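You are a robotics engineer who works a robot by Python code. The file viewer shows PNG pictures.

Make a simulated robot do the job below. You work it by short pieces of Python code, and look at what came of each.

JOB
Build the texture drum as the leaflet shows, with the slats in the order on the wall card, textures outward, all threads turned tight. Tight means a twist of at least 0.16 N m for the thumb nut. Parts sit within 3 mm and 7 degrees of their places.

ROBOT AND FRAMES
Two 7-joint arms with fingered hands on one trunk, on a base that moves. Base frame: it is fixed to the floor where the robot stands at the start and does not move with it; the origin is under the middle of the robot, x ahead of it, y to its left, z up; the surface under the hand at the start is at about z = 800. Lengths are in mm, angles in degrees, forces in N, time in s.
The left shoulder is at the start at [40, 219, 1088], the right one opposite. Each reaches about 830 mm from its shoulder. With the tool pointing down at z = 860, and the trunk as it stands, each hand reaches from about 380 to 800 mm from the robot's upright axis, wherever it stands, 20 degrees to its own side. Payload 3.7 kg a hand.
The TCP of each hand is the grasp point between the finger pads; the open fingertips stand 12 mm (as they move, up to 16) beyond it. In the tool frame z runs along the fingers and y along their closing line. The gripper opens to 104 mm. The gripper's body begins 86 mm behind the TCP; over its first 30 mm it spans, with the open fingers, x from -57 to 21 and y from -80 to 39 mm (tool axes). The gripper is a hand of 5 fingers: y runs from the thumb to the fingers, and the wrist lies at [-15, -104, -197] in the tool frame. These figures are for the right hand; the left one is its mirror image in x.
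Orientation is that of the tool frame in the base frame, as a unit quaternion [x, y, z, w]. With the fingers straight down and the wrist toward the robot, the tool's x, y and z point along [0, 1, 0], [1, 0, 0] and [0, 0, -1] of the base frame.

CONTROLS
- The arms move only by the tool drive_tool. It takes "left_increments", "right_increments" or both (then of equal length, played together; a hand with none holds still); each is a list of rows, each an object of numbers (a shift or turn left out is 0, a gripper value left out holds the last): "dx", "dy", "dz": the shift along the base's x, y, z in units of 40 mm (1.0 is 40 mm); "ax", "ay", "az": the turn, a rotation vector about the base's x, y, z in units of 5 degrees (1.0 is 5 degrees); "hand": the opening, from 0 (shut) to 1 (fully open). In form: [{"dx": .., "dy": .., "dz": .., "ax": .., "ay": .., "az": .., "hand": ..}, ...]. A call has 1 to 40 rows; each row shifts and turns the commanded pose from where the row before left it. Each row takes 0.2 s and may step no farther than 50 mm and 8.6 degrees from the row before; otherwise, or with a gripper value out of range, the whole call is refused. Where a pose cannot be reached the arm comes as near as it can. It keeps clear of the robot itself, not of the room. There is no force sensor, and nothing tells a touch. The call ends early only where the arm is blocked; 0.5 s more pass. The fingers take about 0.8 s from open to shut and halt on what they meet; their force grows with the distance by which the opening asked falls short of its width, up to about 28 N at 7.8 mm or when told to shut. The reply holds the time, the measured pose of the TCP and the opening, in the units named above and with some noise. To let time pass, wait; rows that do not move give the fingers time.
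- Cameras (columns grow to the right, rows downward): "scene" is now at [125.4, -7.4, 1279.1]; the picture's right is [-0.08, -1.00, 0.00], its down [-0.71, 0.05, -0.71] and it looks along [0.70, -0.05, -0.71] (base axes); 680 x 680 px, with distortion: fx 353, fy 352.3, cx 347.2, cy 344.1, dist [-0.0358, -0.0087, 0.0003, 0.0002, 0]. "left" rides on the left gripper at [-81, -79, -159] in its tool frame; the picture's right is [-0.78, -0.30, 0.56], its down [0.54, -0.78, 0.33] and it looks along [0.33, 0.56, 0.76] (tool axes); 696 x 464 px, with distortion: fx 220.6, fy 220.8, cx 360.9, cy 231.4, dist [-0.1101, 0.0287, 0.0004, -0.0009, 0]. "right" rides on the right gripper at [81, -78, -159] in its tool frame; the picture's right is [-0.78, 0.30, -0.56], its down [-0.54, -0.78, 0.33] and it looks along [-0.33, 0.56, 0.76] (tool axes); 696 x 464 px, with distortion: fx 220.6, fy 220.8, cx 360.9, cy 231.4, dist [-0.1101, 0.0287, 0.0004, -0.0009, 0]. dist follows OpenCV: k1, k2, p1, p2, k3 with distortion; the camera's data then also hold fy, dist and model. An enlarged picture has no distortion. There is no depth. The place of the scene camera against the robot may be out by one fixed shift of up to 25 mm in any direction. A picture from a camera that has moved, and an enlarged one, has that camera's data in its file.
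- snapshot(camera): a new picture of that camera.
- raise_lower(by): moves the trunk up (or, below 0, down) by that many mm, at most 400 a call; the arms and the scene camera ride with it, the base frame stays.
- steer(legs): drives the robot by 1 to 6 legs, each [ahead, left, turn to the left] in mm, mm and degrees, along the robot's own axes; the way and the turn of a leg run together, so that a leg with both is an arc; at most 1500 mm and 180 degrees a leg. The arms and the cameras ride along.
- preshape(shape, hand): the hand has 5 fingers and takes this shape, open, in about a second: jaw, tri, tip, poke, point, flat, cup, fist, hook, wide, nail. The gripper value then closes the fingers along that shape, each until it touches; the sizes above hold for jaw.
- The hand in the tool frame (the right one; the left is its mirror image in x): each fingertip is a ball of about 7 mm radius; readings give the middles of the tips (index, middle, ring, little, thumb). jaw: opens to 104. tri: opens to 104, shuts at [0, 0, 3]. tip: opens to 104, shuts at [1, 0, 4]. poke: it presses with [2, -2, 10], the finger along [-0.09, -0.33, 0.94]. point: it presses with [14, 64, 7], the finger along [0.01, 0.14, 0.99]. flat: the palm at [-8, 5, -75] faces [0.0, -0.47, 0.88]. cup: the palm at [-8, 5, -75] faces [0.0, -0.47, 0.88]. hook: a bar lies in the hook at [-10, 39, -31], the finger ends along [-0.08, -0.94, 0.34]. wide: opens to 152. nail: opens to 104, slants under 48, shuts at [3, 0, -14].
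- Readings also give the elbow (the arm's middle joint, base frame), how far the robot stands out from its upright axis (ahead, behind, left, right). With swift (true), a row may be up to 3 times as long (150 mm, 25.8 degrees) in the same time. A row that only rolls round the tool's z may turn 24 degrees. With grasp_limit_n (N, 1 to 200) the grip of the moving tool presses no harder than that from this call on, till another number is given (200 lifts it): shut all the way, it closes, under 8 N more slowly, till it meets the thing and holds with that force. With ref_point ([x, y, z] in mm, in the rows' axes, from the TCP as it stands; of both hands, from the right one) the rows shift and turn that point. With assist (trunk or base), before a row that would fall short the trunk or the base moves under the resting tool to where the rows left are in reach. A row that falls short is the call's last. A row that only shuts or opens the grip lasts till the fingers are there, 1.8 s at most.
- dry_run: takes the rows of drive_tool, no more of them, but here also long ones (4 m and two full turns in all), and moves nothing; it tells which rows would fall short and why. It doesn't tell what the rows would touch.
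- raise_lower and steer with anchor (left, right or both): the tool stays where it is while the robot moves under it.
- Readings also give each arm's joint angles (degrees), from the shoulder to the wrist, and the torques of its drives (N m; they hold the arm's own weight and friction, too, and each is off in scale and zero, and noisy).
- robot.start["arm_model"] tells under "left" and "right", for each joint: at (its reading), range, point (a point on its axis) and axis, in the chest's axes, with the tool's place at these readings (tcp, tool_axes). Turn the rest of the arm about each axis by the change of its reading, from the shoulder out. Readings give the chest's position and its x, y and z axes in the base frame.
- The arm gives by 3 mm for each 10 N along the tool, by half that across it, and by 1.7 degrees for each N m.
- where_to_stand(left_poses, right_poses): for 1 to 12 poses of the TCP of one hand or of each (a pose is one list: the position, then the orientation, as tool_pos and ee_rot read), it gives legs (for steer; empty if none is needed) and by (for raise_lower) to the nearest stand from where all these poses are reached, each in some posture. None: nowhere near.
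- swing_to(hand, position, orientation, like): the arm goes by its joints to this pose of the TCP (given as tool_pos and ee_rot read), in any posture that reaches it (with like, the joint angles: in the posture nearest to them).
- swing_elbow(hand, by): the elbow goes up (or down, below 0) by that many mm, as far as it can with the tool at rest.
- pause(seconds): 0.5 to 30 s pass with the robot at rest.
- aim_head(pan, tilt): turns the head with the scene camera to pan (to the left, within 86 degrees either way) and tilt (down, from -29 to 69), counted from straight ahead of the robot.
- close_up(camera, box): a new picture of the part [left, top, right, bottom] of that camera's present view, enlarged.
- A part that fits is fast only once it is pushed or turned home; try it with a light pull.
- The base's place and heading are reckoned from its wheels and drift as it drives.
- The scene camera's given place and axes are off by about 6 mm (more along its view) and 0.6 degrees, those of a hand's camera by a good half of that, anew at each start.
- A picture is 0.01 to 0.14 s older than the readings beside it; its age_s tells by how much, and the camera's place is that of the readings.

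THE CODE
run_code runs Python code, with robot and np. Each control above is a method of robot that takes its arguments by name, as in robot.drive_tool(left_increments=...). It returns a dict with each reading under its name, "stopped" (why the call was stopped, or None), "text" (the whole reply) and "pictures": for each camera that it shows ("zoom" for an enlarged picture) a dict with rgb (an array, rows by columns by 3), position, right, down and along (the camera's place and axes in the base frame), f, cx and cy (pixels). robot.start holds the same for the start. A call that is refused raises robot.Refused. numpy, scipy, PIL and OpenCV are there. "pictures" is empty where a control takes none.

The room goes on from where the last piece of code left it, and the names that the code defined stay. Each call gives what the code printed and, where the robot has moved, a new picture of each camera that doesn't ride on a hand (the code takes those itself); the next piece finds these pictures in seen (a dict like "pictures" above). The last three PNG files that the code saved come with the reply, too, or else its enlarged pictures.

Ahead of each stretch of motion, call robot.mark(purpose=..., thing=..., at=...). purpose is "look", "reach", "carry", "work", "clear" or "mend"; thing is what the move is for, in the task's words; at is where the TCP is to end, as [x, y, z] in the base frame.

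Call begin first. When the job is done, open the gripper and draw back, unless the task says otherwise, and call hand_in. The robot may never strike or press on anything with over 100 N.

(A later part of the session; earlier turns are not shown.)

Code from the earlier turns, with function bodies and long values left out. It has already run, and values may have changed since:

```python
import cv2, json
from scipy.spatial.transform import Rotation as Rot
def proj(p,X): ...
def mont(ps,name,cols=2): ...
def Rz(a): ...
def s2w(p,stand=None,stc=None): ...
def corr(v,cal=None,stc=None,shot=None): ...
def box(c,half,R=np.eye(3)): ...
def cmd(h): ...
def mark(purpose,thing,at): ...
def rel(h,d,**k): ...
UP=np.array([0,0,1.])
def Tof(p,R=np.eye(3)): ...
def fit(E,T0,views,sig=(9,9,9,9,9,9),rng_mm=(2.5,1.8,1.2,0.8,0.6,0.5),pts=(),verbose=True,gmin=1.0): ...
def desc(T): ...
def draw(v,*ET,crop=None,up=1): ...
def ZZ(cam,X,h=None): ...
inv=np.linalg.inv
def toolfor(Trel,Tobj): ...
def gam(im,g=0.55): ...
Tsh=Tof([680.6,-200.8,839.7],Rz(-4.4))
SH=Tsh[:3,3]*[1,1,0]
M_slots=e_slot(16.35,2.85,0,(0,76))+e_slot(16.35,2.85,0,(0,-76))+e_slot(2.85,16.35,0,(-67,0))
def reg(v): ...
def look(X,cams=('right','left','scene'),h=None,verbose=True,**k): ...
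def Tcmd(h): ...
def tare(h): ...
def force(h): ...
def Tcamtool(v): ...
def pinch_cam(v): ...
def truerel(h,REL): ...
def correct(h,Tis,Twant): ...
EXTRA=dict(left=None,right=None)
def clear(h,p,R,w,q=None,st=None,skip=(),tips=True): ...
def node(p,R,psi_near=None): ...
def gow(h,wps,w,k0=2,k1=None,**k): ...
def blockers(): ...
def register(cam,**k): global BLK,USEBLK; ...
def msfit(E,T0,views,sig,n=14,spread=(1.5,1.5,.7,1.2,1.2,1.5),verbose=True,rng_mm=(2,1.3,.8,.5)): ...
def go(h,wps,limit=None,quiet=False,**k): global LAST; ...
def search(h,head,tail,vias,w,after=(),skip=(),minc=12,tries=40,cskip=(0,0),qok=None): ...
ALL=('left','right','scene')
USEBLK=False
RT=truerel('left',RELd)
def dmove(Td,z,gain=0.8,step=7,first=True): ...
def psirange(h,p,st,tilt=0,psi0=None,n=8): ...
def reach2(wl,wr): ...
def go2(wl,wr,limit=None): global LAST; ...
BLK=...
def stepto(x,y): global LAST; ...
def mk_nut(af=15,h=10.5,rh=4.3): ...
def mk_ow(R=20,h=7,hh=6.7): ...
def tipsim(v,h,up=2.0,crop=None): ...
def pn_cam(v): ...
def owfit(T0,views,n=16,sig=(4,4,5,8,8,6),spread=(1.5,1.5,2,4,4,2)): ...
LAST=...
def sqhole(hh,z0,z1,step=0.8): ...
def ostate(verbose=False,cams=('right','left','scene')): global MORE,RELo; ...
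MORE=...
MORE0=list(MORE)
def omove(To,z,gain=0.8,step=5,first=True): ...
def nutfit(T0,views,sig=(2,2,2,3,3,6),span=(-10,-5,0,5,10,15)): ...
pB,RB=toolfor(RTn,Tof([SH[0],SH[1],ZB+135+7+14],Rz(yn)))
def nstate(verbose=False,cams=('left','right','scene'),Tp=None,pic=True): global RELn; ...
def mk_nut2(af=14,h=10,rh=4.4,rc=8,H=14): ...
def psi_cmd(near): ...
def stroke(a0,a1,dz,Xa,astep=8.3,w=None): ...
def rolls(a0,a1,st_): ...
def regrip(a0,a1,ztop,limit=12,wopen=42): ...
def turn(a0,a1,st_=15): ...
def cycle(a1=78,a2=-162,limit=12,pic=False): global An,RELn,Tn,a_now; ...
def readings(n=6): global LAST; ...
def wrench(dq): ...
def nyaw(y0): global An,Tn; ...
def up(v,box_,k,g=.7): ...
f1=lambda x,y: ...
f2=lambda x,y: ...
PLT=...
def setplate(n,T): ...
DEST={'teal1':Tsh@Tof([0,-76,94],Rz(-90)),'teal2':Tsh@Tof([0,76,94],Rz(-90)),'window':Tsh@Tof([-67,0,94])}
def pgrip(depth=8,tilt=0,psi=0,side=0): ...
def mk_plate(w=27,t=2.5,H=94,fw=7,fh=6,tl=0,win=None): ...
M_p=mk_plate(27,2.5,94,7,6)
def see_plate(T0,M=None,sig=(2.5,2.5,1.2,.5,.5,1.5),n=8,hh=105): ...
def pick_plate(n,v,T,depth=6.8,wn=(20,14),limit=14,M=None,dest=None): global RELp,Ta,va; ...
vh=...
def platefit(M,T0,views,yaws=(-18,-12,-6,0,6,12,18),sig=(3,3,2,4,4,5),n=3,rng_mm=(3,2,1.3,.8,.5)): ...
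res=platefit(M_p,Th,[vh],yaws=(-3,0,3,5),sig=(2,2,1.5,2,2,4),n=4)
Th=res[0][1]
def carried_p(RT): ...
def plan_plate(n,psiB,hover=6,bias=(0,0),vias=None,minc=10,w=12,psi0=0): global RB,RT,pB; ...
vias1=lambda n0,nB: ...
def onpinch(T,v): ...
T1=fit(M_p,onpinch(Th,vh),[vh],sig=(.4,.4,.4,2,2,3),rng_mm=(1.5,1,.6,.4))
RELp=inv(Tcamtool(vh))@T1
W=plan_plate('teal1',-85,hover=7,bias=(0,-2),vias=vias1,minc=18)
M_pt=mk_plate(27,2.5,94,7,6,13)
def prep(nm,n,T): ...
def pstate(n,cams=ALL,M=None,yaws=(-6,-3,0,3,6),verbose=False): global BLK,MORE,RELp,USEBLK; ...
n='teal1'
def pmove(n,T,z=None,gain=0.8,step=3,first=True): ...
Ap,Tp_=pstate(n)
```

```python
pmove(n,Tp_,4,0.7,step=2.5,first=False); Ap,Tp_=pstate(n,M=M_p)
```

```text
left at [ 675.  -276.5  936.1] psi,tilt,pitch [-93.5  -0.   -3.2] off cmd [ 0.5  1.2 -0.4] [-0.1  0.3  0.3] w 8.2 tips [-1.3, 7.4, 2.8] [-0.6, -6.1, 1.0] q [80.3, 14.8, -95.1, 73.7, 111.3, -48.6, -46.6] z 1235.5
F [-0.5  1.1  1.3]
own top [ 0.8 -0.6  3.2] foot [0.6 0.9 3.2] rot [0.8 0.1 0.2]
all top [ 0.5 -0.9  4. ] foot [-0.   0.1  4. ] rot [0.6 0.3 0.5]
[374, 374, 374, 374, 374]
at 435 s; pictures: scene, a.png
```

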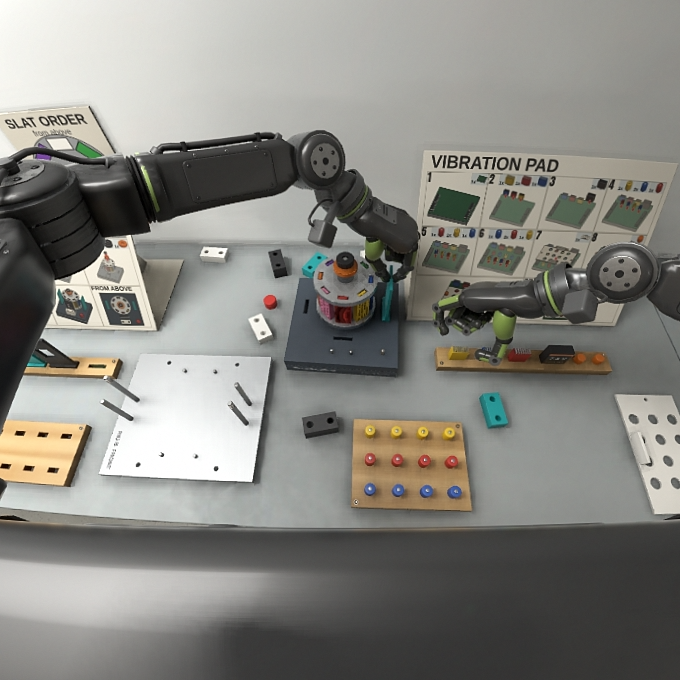

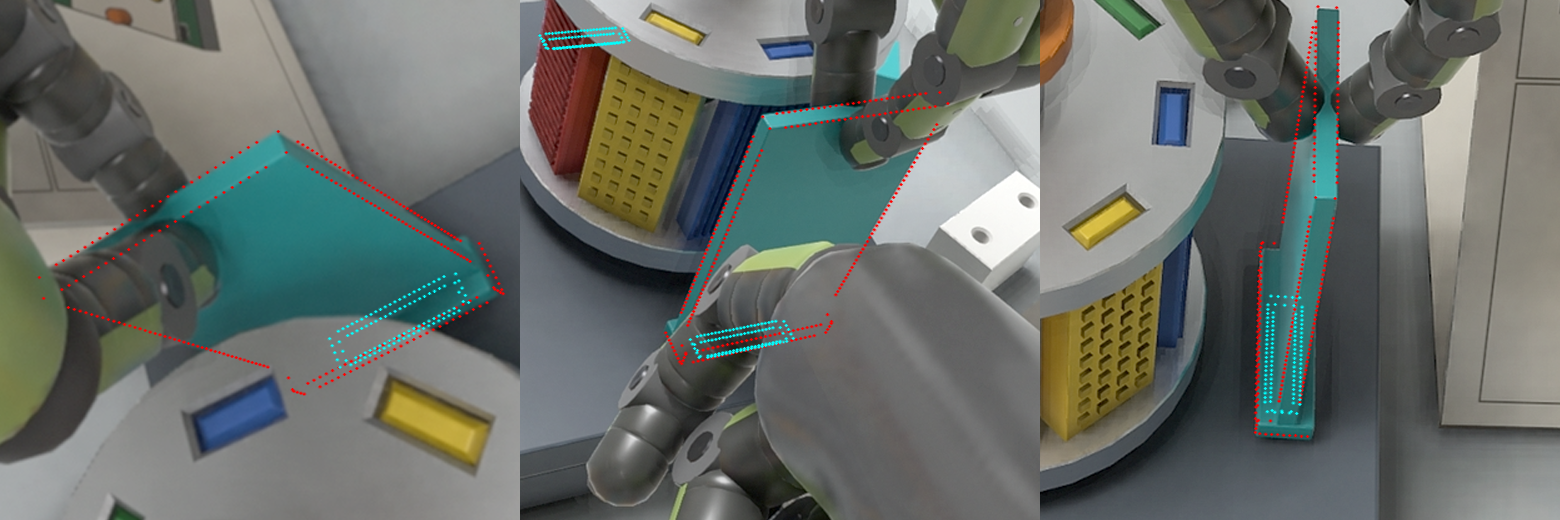

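```python
tare('left'); go('left',[rel('left',[0,0,-4.5],n=2)],quiet=True); print('F',force('left'))
go('left',[rel('left',[0,0,-3.5],n=2)]); print('F',force('left')); Ap,Tp_=pstate(n,M=M_p)
```

```text
F [ 1.3 -0.8  0.8]
left at [ 674.  -275.4  932.7] psi,tilt,pitch [-93.4   0.1  -3.3] off cmd [-0.5  2.3  4.2] [-0.2  0.2  0.4] w 8.7 tips [-1.3, 7.4, 2.8] [-0.6, -6.1, 1.0] q [79.7, 14.8, -94.9, 73.3, 111.1, -48.3, -47.2] z 1236.6
F [ 0.8 -1.   6.4]
own top [ 0.2 -0.9  0.1] foot [-0.1 -1.   0.1] rot [-0.   0.2  0.4]
all top [ 0.1 -0.2  0.8] foot [ 0.2 -0.7  0.8] rot [-0.3 -0.1  0.4]
[374, 374, 374, 374, 374]
at 436 s; pictures: scene, a.png
```

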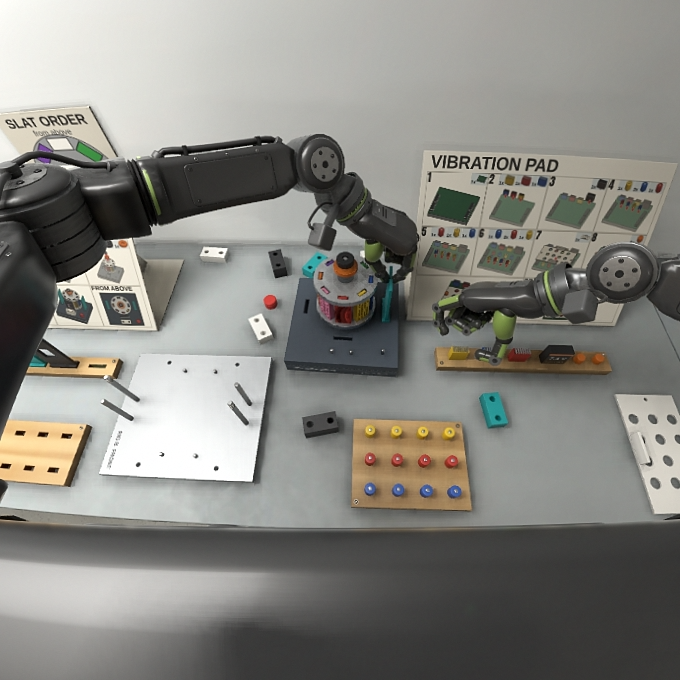

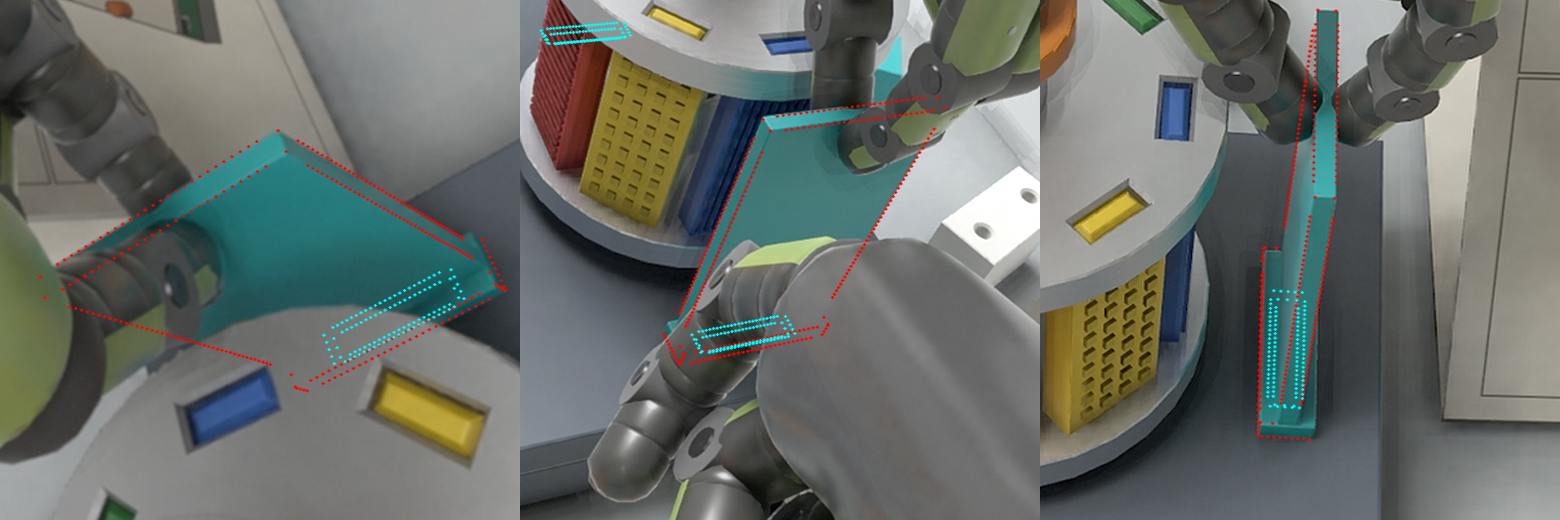

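```python
go('left',[rel('left',[0,0,-3.5],n=2)],limit=24); print('F',force('left')); Ap,Tp1=pstate(n,M=M_p)
zc=cmd('left')[0][2]; za=s2w(LAST['left_tool_pos'])[2]; print(zc,za)
go('left',[dict(p=np.r_[cmd('left')[0][:2],za+3.5],n=4)]); print('F',force('left')); Ap,Tp2=pstate(n,M=M_p)
```

```text
left at [ 674.8 -277.5  932. ] psi,tilt,pitch [-93.4   0.3  -3.4] off cmd [0.3 0.2 7. ] [-0.3 -0.   0.4] w 8.4 tips [-1.0, 8.6, 2.2] [-0.6, -6.1, 1.0] q [79.4, 14.7, -94.8, 73.1, 111.0, -48.2, -47.3] z 1235.5
F [ 1.3 -0.3 11.9]
own top [ 0.7 -0.1  0.2] foot [ 1.1 -0.5  0.2] rot [-0.2 -0.2  0.4]
all top [ 0.7 -0.2  0.7] foot [ 0.1 -0.7  0.7] rot [-0.2  0.3  0.2]
[372, 370, 370, 370, 370]
925.0073570008607 932.0
left at [ 673.9 -276.9  935.6] psi,tilt,pitch [-93.5  -0.   -3.1] off cmd [-0.6  0.9  0.1] [0.  0.3 0.3] w 8.1 tips [-1.0, 8.6, 2.2] [-0.6, -6.1, 1.0] q [81.2, 14.8, -96.4, 73.9, 112.6, -47.8, -46.9] z 1232.6
F [ 0.4 -0.7 -1.3]
own top [ 0.3 -0.8  3.1] foot [-0.8 -0.4  3.1] rot [0.3 0.6 0.2]
all top [ 0.1 -0.9  2.1] foot [-0.3  0.1  2.1] rot [ 0.6  0.2 -0. ]
[370, 370, 369, 369, 369]
at 438 s; pictures: scene, a.png
```

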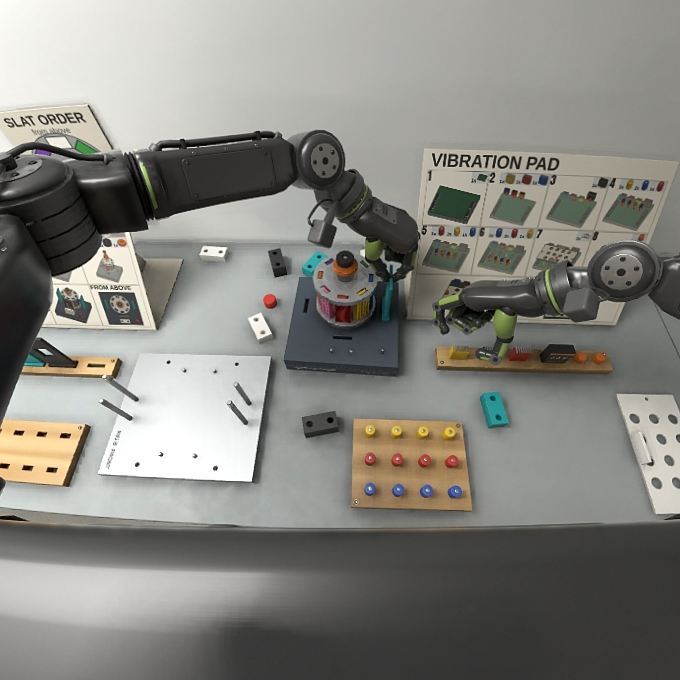

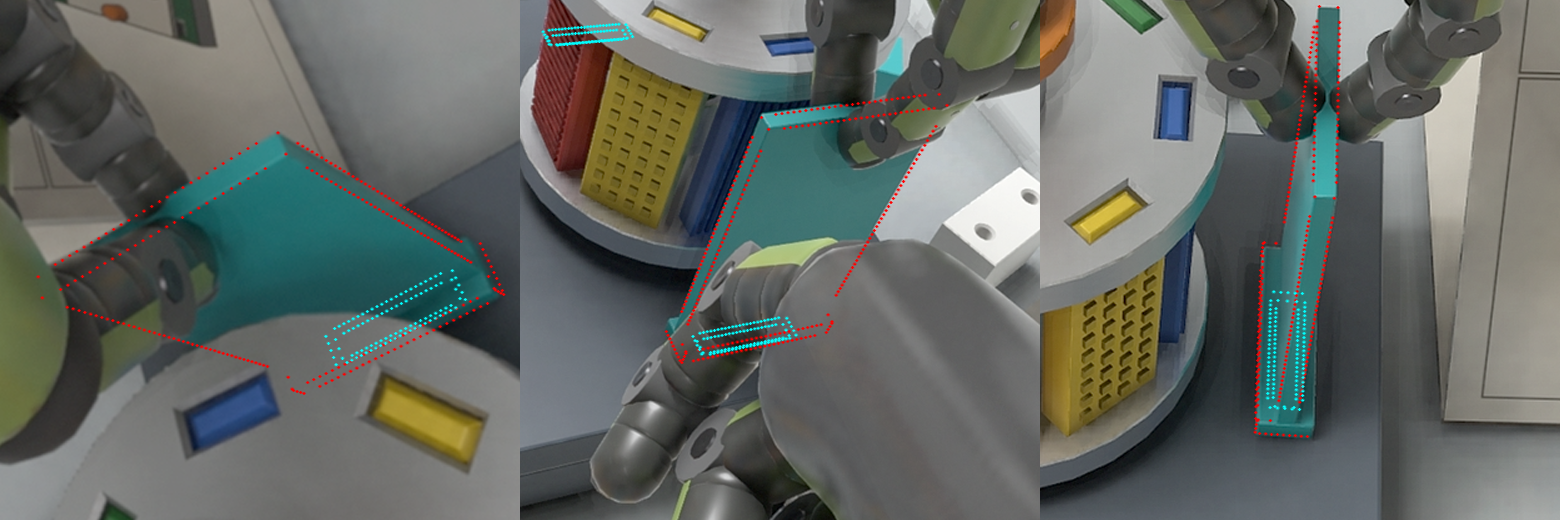

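```python
def leave_plate(n,nxt,TA,w,psi0,psiA,outv,wrel=9.5):
    global W
    c=cmd('left')[0]; setplate(n,DEST[n]); nA=node(TA[:3,3],TA[:3,:3],psiA); n0=node(c+np.r_[outv,2.5],cmd('left')[1],psi0)
    vias=[[np.array([x,y,z,ps,0,0])] for x in (590,630) for y in (-100,0,100) for z in (990,1020) for ps in ((psi0+psiA)/2,)]
    W=search('left',[n0,n0+[0,0,36,0,0,0],n0+[-5,0,75,0,0,0]],[nA+[0,-15,70,0,0,0],nA+[0,0,30,0,0,0]],vias,max(w,20),after=[dict(p=TA[:3,3]),dict(p=TA[:3,3]+[0,0,110])],cskip=(1,0),minc=10)
    if not W: return False
    mark('clear','teal guard' if n!='window' else 'window plate',c+[0,0,60])
    go('left',[dict(w=wrel,n=1),dict(p=c+np.r_[outv,2.5],n=2),dict(p=c+np.r_[outv,14],n=1)],limit=200,quiet=True)
    mark('reach',nxt,TA[:3,3]); return gow('left',W,w,k0=3)
go('left',[dict(p=np.r_[cmd('left')[0][:2],za-1.5],n=2)]); print('F',force('left'))
n2='teal2'; TA=PLT[n2]@pgrip()
if leave_plate('teal1','second teal guard',TA,22,-94,0,[0,-1]):
    n=n2; v,T=see_plate(PLT[n],n=12); print(pinch_cam(v))
    MORE0+=[box(DEST['teal1'][:3,3]-47*UP,(3,27.5,47),DEST['teal1'][:3,:3]),box(DEST['teal1'][:3,3]-91*UP,(7.5,27.5,3.5),DEST['teal1'][:3,:3])]; MORE=list(MORE0)
    Ag=look(DEST['teal1'][:3,3]-[0,0,50],('scene','right'),verbose=False); Tg1=platefit(M_p,DEST['teal1'],Ag,(0,),sig=(1.5,1.5,1.5,2,2,2),n=5)[0][1]; prep('teal1','teal1',Tg1)
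    mont([draw(dict(v,rgb=gam(v['rgb'],.7)),(M_p,T),crop=(T[:3,3]-[0,0,35],260),up=1.8),draw(dict(Ag[0],occ=None),(M_p,Tg1),crop=(Tg1[:3,3]-[0,0,50],260),up=1.2)],'a.png',2)
```

```text
left at [ 675.9 -277.6  932.4] psi,tilt,pitch [-93.4  -0.   -3.2] off cmd [1.4 0.1 1.9] [-0.1  0.3  0.4] w 8.2 tips [-1.0, 8.6, 2.2] [-0.6, -6.1, 1.0] q [80.8, 14.7, -96.3, 73.5, 112.5, -47.7, -47.3] z 1232.7
F [0.2 0.  5.1]
path 20 rows via [[630.0, 0.0, 990.0, -47.0, 0.0, 0.0]] clear (15.1, 'nut', 1, 1) tried 1 q [ 103.   98. -119.   87.  102.  -38.  -21.]
left at [573.4 390.6 936. ] psi,tilt,pitch [-1.5 -0.2 -0.1] off cmd [-0.3  1.1 -1.1] [-0.2 -0.1  0.3] w 22.4 tips [-0.4, 17.7, 4.7] [-0.4, -18.3, 2.6] q [97.2, 98.0, -115.0, 86.3, 103.5, -36.5, -21.2] z 1235.7
msfit p [574.3 390.7 909.6] yaw -2.3 lean x 0.2 y 0.4 131.5
[574.5 392.1 931.3]
teal1 top [ 0.2 -0.1  1.5] foot [ 0.5 -0.2  1.5] rot [-0.  -0.1  0. ]
at 445 s; pictures: scene, a.png
```

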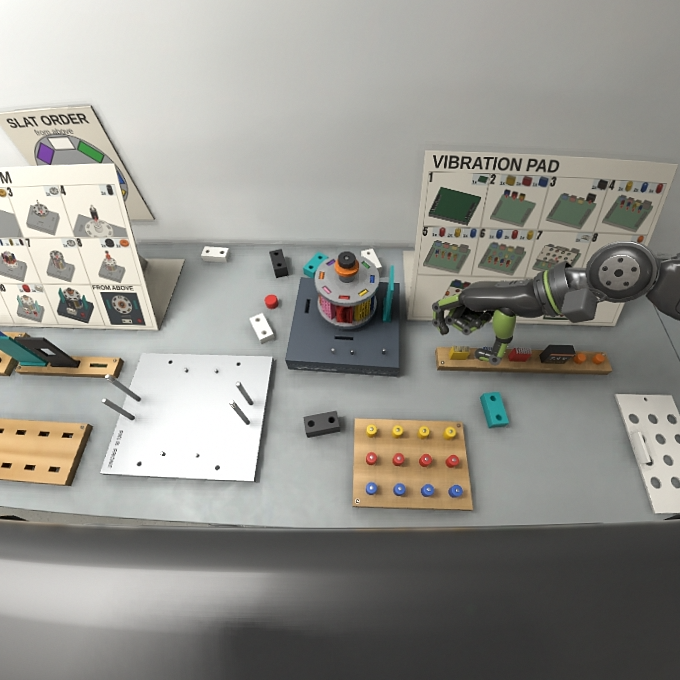

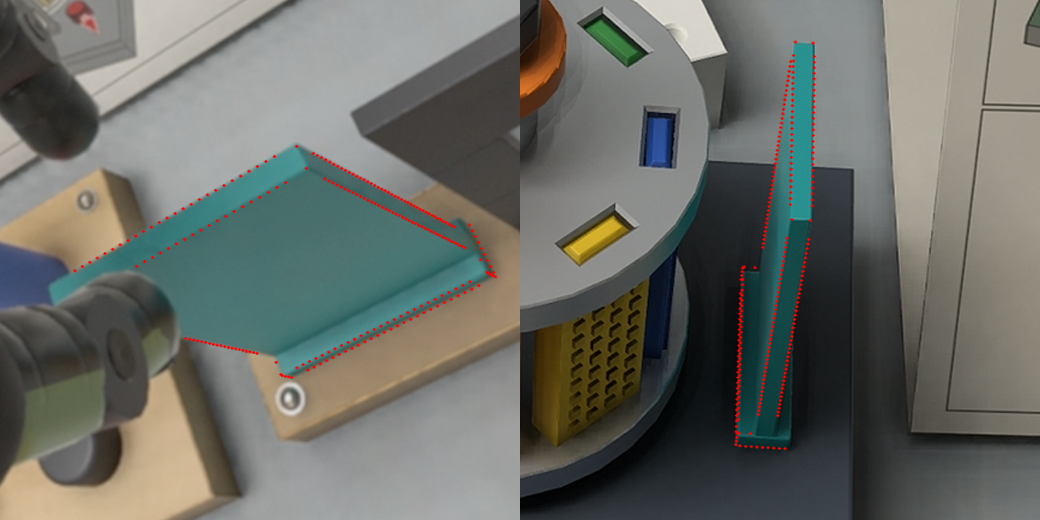

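```python
if pick_plate(n,v,T):
    Tp=Tcmd('left')@truerel('left',RELp); vh=ZZ('left',Tp[:3,3]-[0,0,35],105)
    res=platefit(M_p,Tcamtool(vh)@RELp,[vh],yaws=(-15,-10,-5,0,5,10,15),sig=(1,1,1,3,3,4),n=3); Th=res[0][1]
    Th=fit(M_p,onpinch(Th,vh),[vh],sig=(.4,.4,.4,2,2,3),rng_mm=(1.5,1,.6,.4)); RELp=inv(Tcamtool(vh))@Th; print(RELp[:3,3])
    mont([draw(dict(vh,rgb=gam(vh['rgb'],.7)),(M_p,Th),crop=(Th[:3,3]-[0,0,35],300),up=2)],'a.png',1)
    vias2=lambda n0,nB:[[np.array([x,y,z,ps,0,0])] for x in (600,625) for y in (300,200,100) for z in (1030,1050) for ps in (-20,-45)]
    W=plan_plate(n,-94,hover=7,bias=(-1,0),vias=vias2,minc=15)
```

```text
d [ -0.2  -1.5 -28.5]
msfit p [575.  390.2 908.8] yaw -2.4 lean x 0.5 y 0.5 135.1
left to go [ 1.   0.4 -3.2]
F [-1.4  0.2  2.3]
left at [574.6 389.1 905.7] psi,tilt,pitch [-1.5 -0.2 -0.1] off cmd [ 0.2  0.7 -1.7] [-0.2 -0.1  0.3] w 1.8 tips [-1.9, 5.9, 3.7] [-0.1, -7.9, 2.6] q [94.6, 95.7, -119.1, 84.5, 107.9, -30.1, -24.2] z 1235.7
F at 3 mm [ 1.2  0.1 -0.8]
left at [574.1 390.5 944.7] psi,tilt,pitch [-1.5 -0.1 -0.1] off cmd [-0.3  2.1  0.3] [-0.1 -0.1  0.3] w 1.3 tips [-1.2, 6.1, 3.7] [0.7, -8.5, 1.9] q [96.0, 98.4, -112.4, 87.0, 102.6, -37.8, -20.3] z 1235.7
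F [ 1.4  0.3 -2.4]
fit p [575.5 391.1 947.1] yaw -5.1 lean x 2.2 y 0.1 sd [0.2 0.1 0.3 0.1 0.1 0.1] [(191, 0.09)]
[ 0.3  1.4 -4.1]
[574.4 388.4 944.4  -1.8   0.    0. ] [ 685.1 -124.8  950.2  -90.7   -0.1   -2.2]
no path 0 24 0 (-5.9, 'p_window', 55, 0)
at 451 s; pictures: scene, a.png
```

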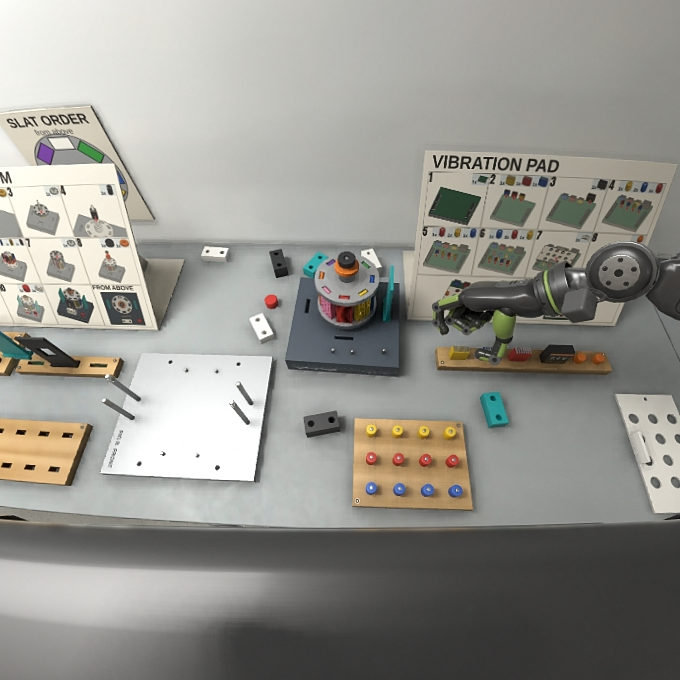

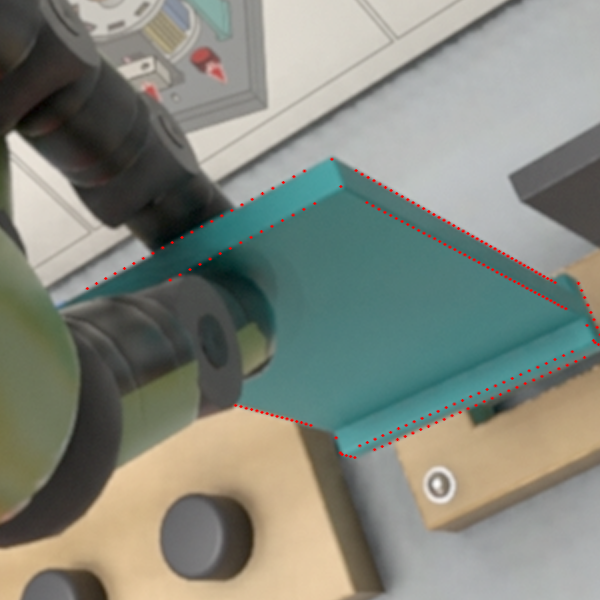

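```python
def plan_plate(n,psiB,hover=6,bias=(0,0),vias=None,minc=10,w=12,psi0=0,heads=((8,-5,35),),c0=0):
    global RT,pB,RB
    RT=truerel('left',RELp); Tg=Tof([bias[0],bias[1],14+hover])@DEST[n]; pB,RB=toolfor(RT,Tg)
    nB=node(pB,RB,psiB); n0=node(*cmd('left'),psi0); print(n0,nB); EXTRA['left']=carried_p(RT)
    out=(DEST[n][:2,3]-SH[:2]); out=out/np.linalg.norm(out)
    head=[n0]+[n0+np.r_[h_,0,0,0] for h_ in heads]; tail=[nB+np.r_[out*14,35,0,0,0],nB+np.r_[out*2,14,0,0,0],nB]
    W=search('left',head,tail,vias(n0,nB),w,after=[dict(p=pB-[0,0,hover+18])],skip=('p_'+n,'f_'+n),cskip=(c0,2),minc=minc,qok=lambda q:q[1]<80); 
    if W:
        print([(int(clear('left',wp['p'],wp['R'],w,None,None,('p_'+n,'f_'+n))[0][0])) for wp in W])
    EXTRA['left']=None
    return W
vias2=lambda n0,nB:[[np.array([x,y,z,ps,0,0]),np.array([x2,0,z,nB[3]+d,0,0])] for x in (620,630) for y in (260,200) for z in (975,990) for ps in (-15,-30) for x2 in (640,660) for d in (0,20)]
W=plan_plate(n,-94,hover=7,bias=(-1,0),vias=vias2,minc=18,heads=((36,4,10),(48,-25,22)))
if W and go('left',W): Ap,Tp_=pstate(n,yaws=(-12,-8,-4,0,4,8,12),verbose=True)
```

```text
[574.4 388.4 944.4  -1.8   0.    0. ] [ 685.1 -124.8  950.2  -90.7   -0.1   -2.2]
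path 16 rows via [[630.0, 260.0, 975.0, -15.0, 0.0, 0.0], [660.0, 0.0, 975.0, -71.0, 0.0, 0.0]] clear (24.1, 'p_window', 55, 0) tried 1 q [  86.   35. -101.   82.  122.  -51.  -59.]
[24, 34, 37, 46, 50, 44, 37, 33, 53, 69, 70, 56, 57, 46, 30, 7]
left at [ 687.8 -123.6  950.6] psi,tilt,pitch [-90.4   0.   -2.6] off cmd [2.6 1.2 0.4] [-0.4 -0.1  0.3] w 0.2 tips [-2.3, 6.5, 4.1] [-0.9, -7.9, 3.5] q [87.2, 35.7, -102.9, 82.8, 124.2, -49.6, -59.9] z 1235.3
reg left 4 shift at target [0.  1.1 0.2] rot [-0.2 -0.   0. ]
reg right 6 shift at target [-0.6  0.1 -0.4] rot [-0.1  0.1  0.3]
reg scene 5 shift at target [-0.3 -0.3 -0.2] rot [-0.1  0.2  0. ]
own top [-2.   0.1 19.1] foot [-1.   0.3 19.1] rot [ 0.1 -0.5  0.4]
all top [-3.2 -1.5 21.5] foot [-2.8 -0.8 21.5] rot [ 0.4 -0.2  1.4]
[436, 434, 434, 434, 434]
at 455 s; pictures: scene, a.png
```

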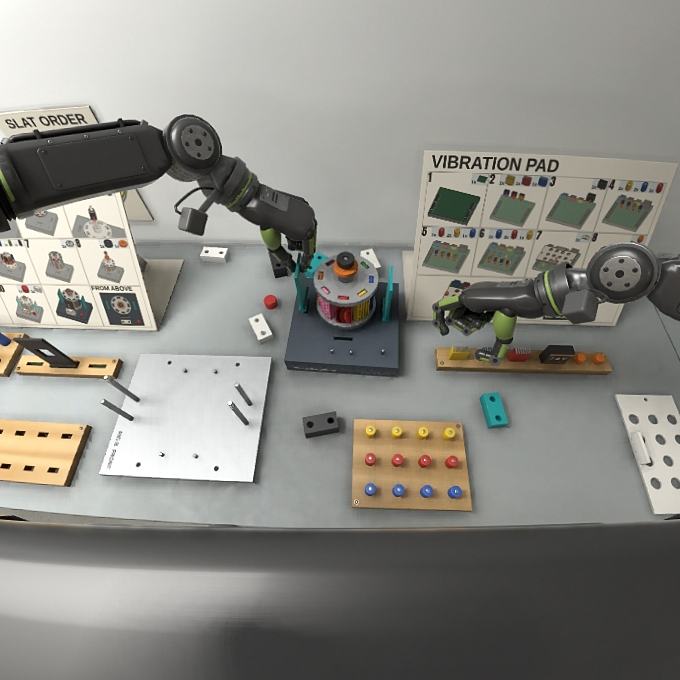

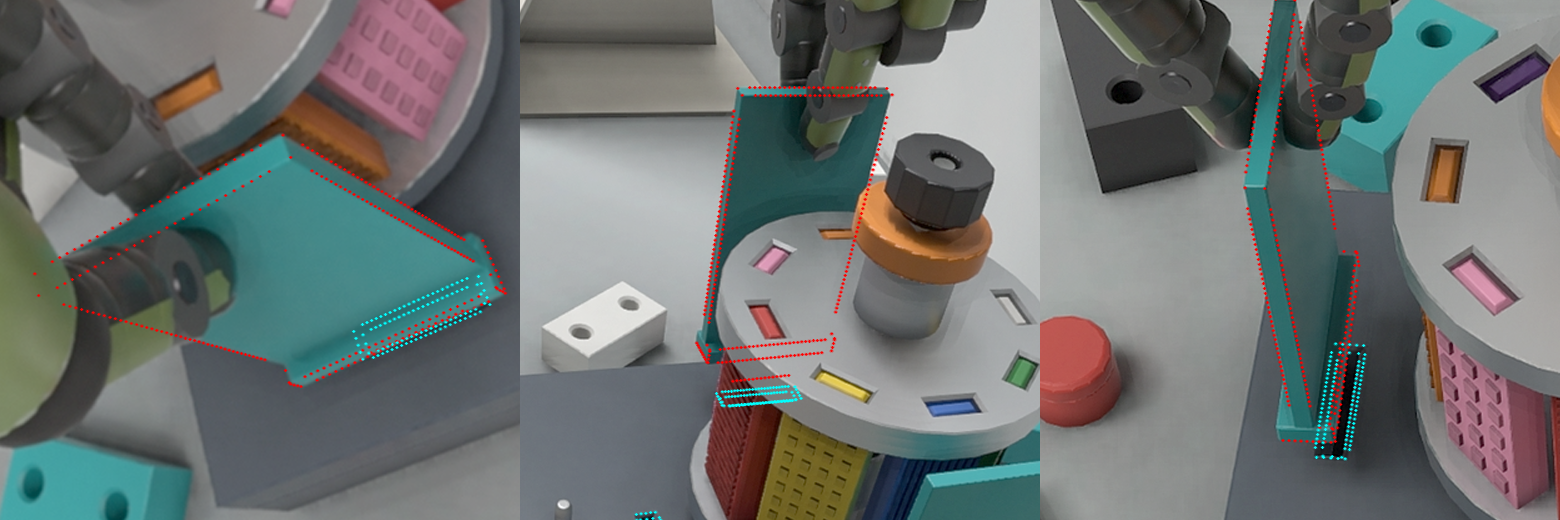

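```python
mark('work','teal guard',DEST[n][:3,3])
pmove(n,Tp_,17.5,0.8,step=3,first=False); Ap,Tp_=pstate(n)
def pfoot(n,T): return np.linalg.norm((inv(DEST[n])@T@[0,0,-107,1])[:2])
if pfoot(n,Tp_)<1.9:
    pmove(n,Tp_,-2.5,0.7,step=2.6,first=False); Ap,Tp_=pstate(n,M=M_p)
```

```text
left at [ 686.8 -126.   945.5] psi,tilt,pitch [-91.9  -0.7  -2. ] off cmd [ 0.7  1.5 -0.8] [0.  0.2 0.2] w 0.2 tips [-2.3, 6.5, 4.1] [-0.9, -7.9, 3.5] q [86.5, 34.4, -102.6, 81.1, 124.6, -51.1, -61.4] z 1235.3
F [ 0.2 -0.3 -1.5]
own top [-1.  -1.4 16.8] foot [-1.3 -1.5 16.8] rot [-0.1  0.2 -0.1]
all top [-0.8 -1.9 16.4] foot [-1.1 -1.1 16.4] rot [ 0.5  0.2 -0.2]
[428, 428, 428, 427, 427]
left at [ 688.7 -128.7  929.3] psi,tilt,pitch [-91.9  -1.1  -2.1] off cmd [ 1.3 -0.6  2. ] [ 0.1  0.2 -0. ] w 0.6 tips [-2.3, 6.5, 4.1] [-0.9, -7.9, 3.5] q [84.2, 33.2, -102.1, 78.7, 124.4, -51.1, -62.9] z 1237.2
F [-0.9  0.5  7. ]
own top [ 1.9 -0.2  0.3] foot [ 1.6 -0.5  0.3] rot [-0.2  0.2 -0.2]
all top [1.6 0.1 1.3] foot [-0.1 -0.4  1.3] rot [-0.3  0.9 -0.2]
[401, 401, 401, 401, 401]
at 458 s; pictures: scene, a.png
```

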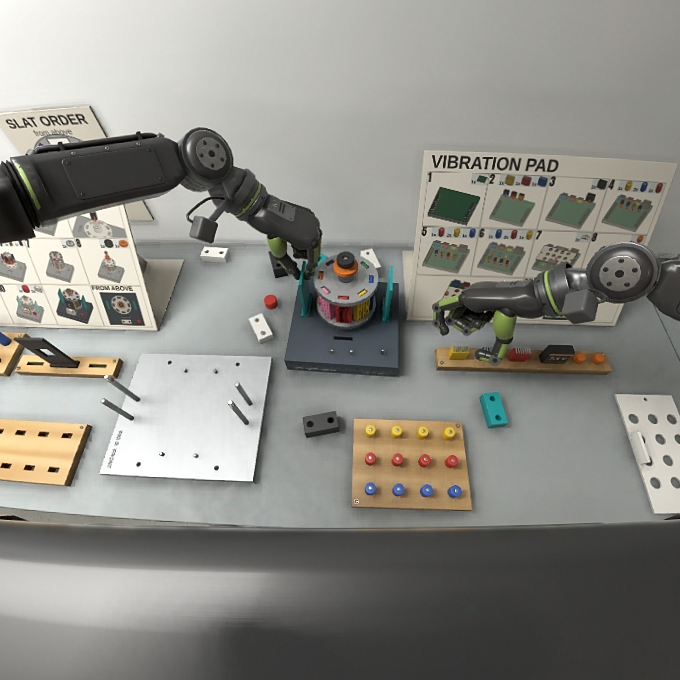

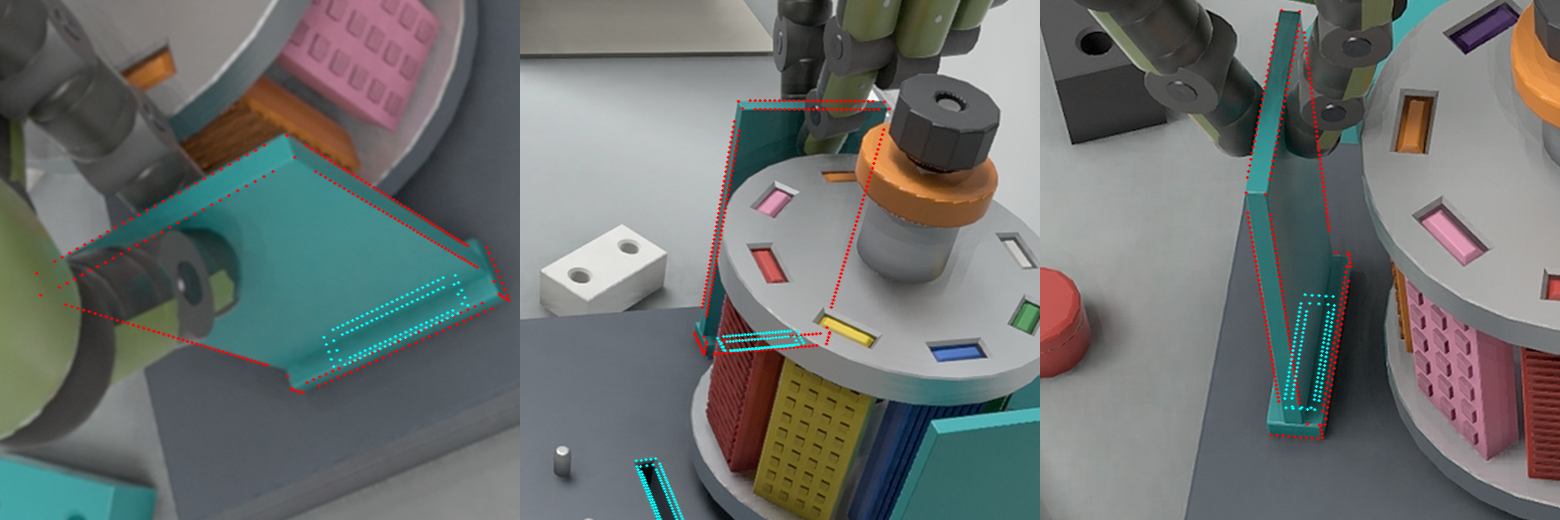

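```python
M_p=mk_plate(27,2.5,95,6.5,5.5); M_pt=mk_plate(27,2.5,95,6.5,5.5,12)
for k in DEST: DEST[k]=Tof([0,0,1])@DEST[k]
PLT['window']=Tof([572,325.7,910.5],Rz(-2.3))
TA=PLT['window']@pgrip(9,10,-90); print(node(TA[:3,3],TA[:3,:3],-92))
G=DEST['window']@pgrip(9,10,-90); setplate('teal2',DEST['teal2']); print(clear('left',G[:3,3],G[:3,:3],66,None,None,('p_window',)))
if leave_plate('teal2','window plate',TA,68,-92,-92,[0,2.2]):
    MORE0+=[box(DEST['teal2'][:3,3]-47*UP,(3,27.5,47),DEST['teal2'][:3,:3]),box(DEST['teal2'][:3,3]-91*UP,(7.5,27.5,3.5),DEST['teal2'][:3,:3])]; MORE=list(MORE0)
    n='window'; v,T=see_plate(PLT[n],n=12); vs=ZZ('scene',PLT[n][:3,3]-[0,0,40],56); print(pinch_cam(v))
    im,X=tipsim(v,'left',1.0)
    mont([draw(dict(v,rgb=im),(M_p,T),up=1.3),draw(dict(vs,rgb=gam(vs['rgb'],.7)),(M_p,T),up=0.9)],'a.png',2); print(X)
```

```text
[571.3 325.7 905.2 -92.3  10.    0. ]
[(10.5, 'nut', 34), (17.0, 'ow', 34), (17.4, 'drum150', 1), (17.4, 'drum30', 0)]
path 15 rows via [[630.0, 100.0, 990.0, -92.0, 0.0, 0.0]] clear (18.2, 'p_window', 0, 13) tried 1 q [  82.   80. -103.   63.  137.  -80. -124.]
left at [570.4 327.3 934.5] psi,tilt,pitch [-92.1   9.6  -0.3] off cmd [-0.9  1.6 -0.7] [-0.3  0.4  0.2] w 67.4 tips [-0.1, 40.7, 4.6] [0.2, -42.2, 2.6] q [85.2, 80.3, -106.0, 63.2, 137.4, -80.1, -123.7] z 1233.4
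msfit p [574.5 323.1 907.9] yaw -2.0 lean x 0.3 y -0.1 142.2
[571.6 327.  927.7]
[[570.3 286.4 927.1]
 [573.  369.2 928.7]]
at 464 s; pictures: scene, a.png
```

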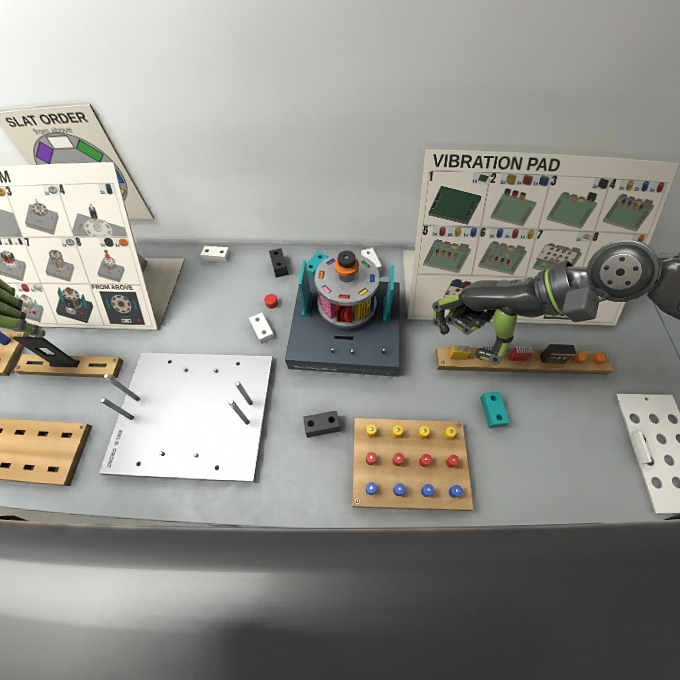

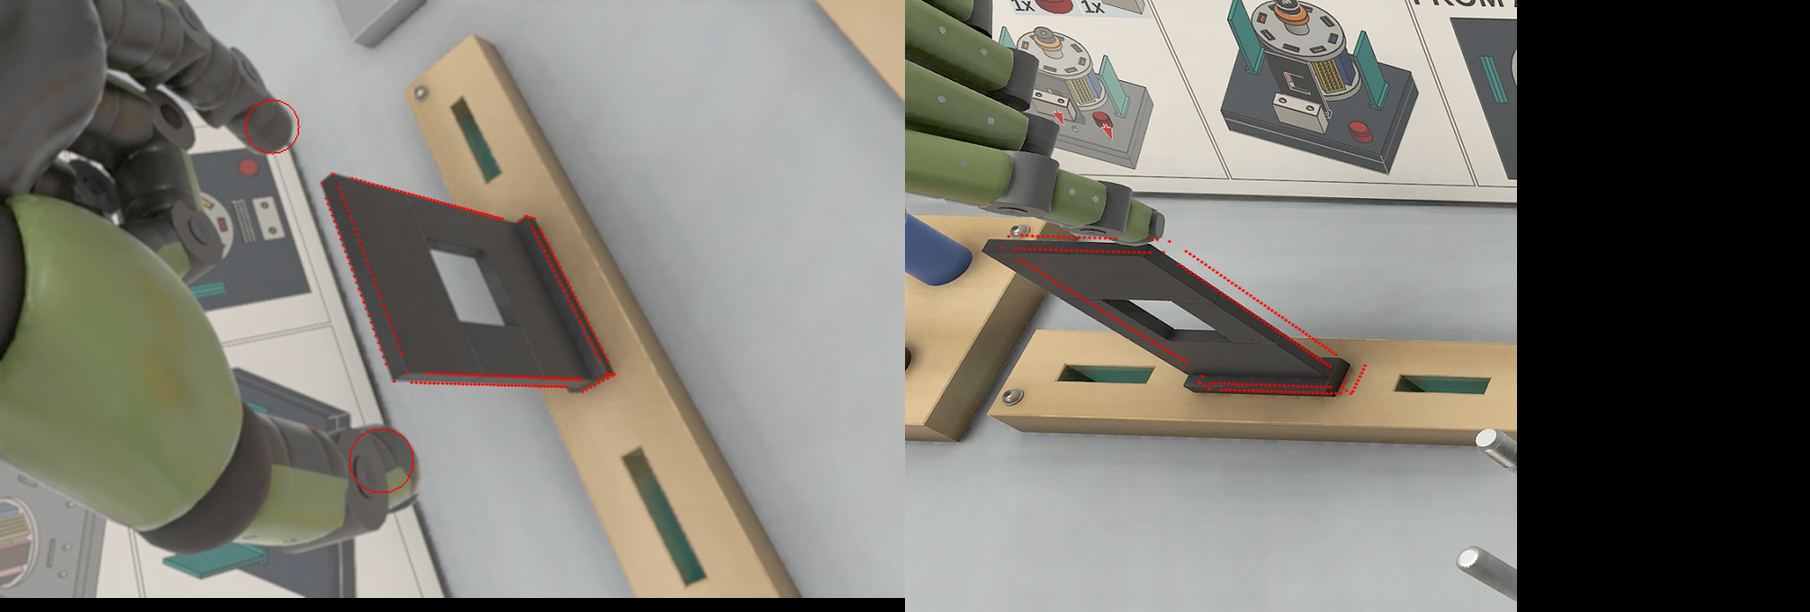

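```python
vr=ZZ('right',PLT[n][:3,3]-[0,0,30],56)
T=msfit(M_p,PLT[n],[v,vs,vr],(2.5,2.5,1.5,.5,.5,1.5),n=12,rng_mm=(2.5,1.8,1.2,.8,.5))
T1=fit(M_p,T,[v],sig=(2,2,.3,.4,.4,1),rng_mm=(2,1.5,1,.6,.4))
gp=np.array([0,0,-9,1]); d=(T1@gp)[:3]-pinch_cam(v); print(d)
go('left',[rel('left',d+[0,0,16],step=12),rel('left',d+[0,0,1],step=7)])
va=ZZ('left',T1[:3,3]-[0,0,30],115); Ta=fit(M_p,T1,[va],sig=(2,2,.7,.4,.4,1),rng_mm=(3,2,1.5,1,.6,.4)); print('to go',(Ta@gp)[:3]-pinch_cam(va))
vr=ZZ('right',PLT[n][:3,3],56); im,X=tipsim(va,'left',1.0)
mont([draw(dict(va,rgb=im),(M_p,Ta),up=1.2),draw(dict(vr,rgb=gam(vr['rgb'],.55)),crop=(PLT[n][:3,3]-[0,0,5],280),up=5)],'a.png',2)
```

```text
msfit p [571.2 325.3 911.3] yaw -2.5 lean x 0.4 y 0.6 495.8
fit p [572.7 324.5 910.8] yaw -1.1 lean x -0.0 y 0.0 sd [0.2 0.1 0.3 0.1 0.1 0.1] [(251, 0.17)]
[  1.1  -2.6 -25.9]
left at [572.2 323.9 909.1] psi,tilt,pitch [-92.1   9.8  -0.3] off cmd [-0.2  0.7 -1.2] [-0.3  0.2  0.2] w 67.4 tips [-0.1, 40.7, 4.6] [0.2, -42.2, 2.6] q [81.3, 78.5, -106.4, 61.5, 139.8, -77.4, -126.5] z 1233.4
fit p [573.  323.4 910.5] yaw -2.0 lean x 0.4 y -0.1 sd [0.2 0.2 0.3 0.1 0.1 0.1] [(254, 0.12)]
to go [ 1.  -1.  -4.3]
at 465 s; pictures: scene, a.png
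```

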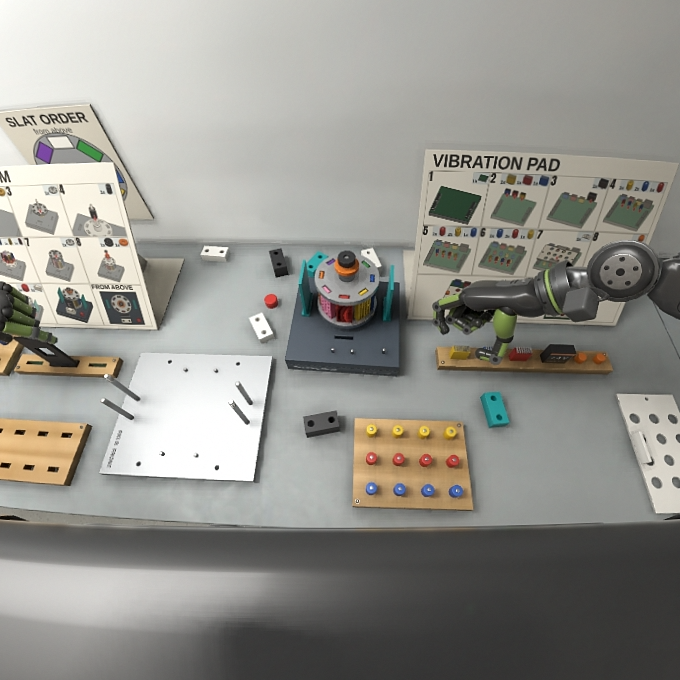

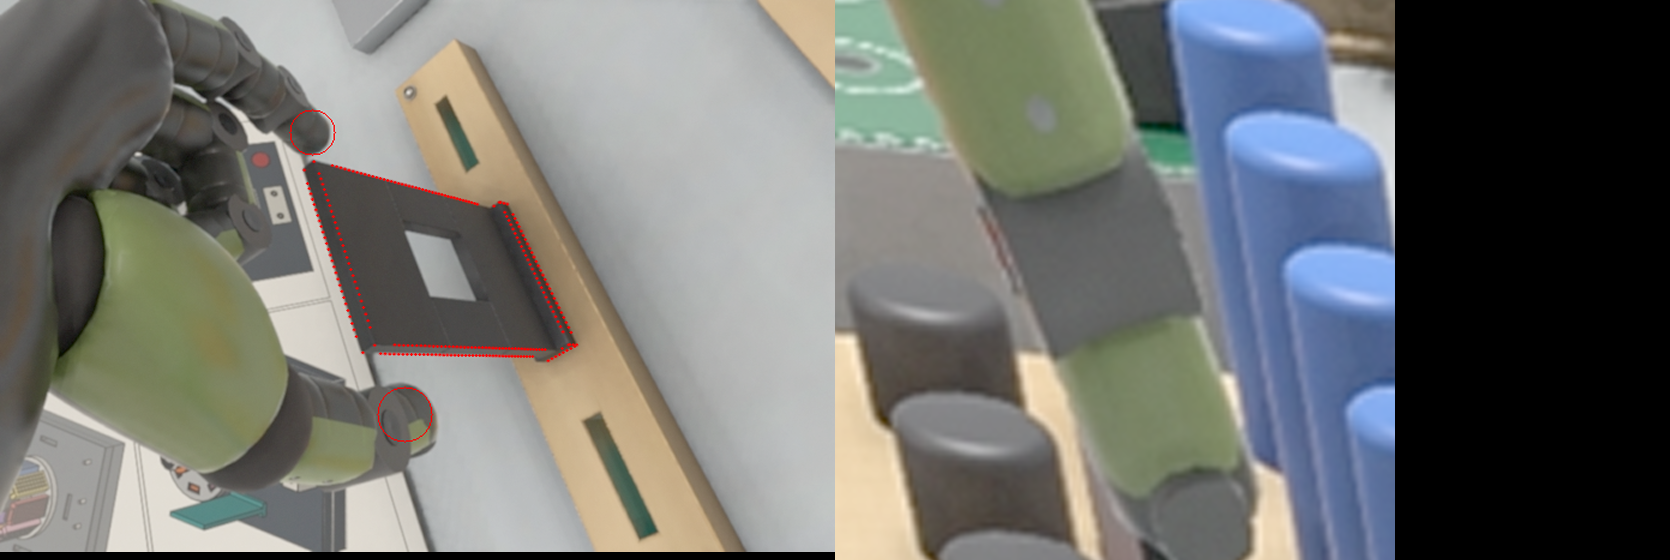

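```python
Te=fit(M_p,T,[vr],sig=(2,.3,.3,.3,.5,1),rng_mm=(2.5,1.5,1,.6))
Xt=np.array([572,283,905.]); vc=corr(vr); u=proj(vc,Xt); k=5; a,b=int(u[0]-55),int(u[1]-45)
im=cv2.resize(gam(vr['rgb'],.55)[b:b+130,a:a+110],None,fx=k,fy=k,interpolation=cv2.INTER_CUBIC); im2=im.copy()
for y in (-41,-27):
  for z in np.arange(-50,8,2.):
    w_=(proj(vc,(Te@[0,y,z,1])[:3])-[a,b]+.5)*k; cv2.circle(im2,(int(w_[0]),int(w_[1])),2,(255,0,0) if y==-41 else (0,255,255),-1)
w_=(proj(vc,(Te@[0,-41,-5,1])[:3])-[a,b]+.5)*k; cv2.circle(im2,(int(w_[0]),int(w_[1])),int(8*vc['f']/np.linalg.norm(Xt-vc['position'])*k),(255,255,0),1)
mont([im,im2],'a.png',2); print(vc['f']/np.linalg.norm(Xt-vc['position'])*k)
```

```text
fit p [570.  325.4 911.3] yaw -1.8 lean x 0.1 y 0.4 sd [0.1 0.3 0.1 0.2 0.1 0.1] [(183, 0.2)]
7.417530026823319
at 465 s; pictures: a.png
```

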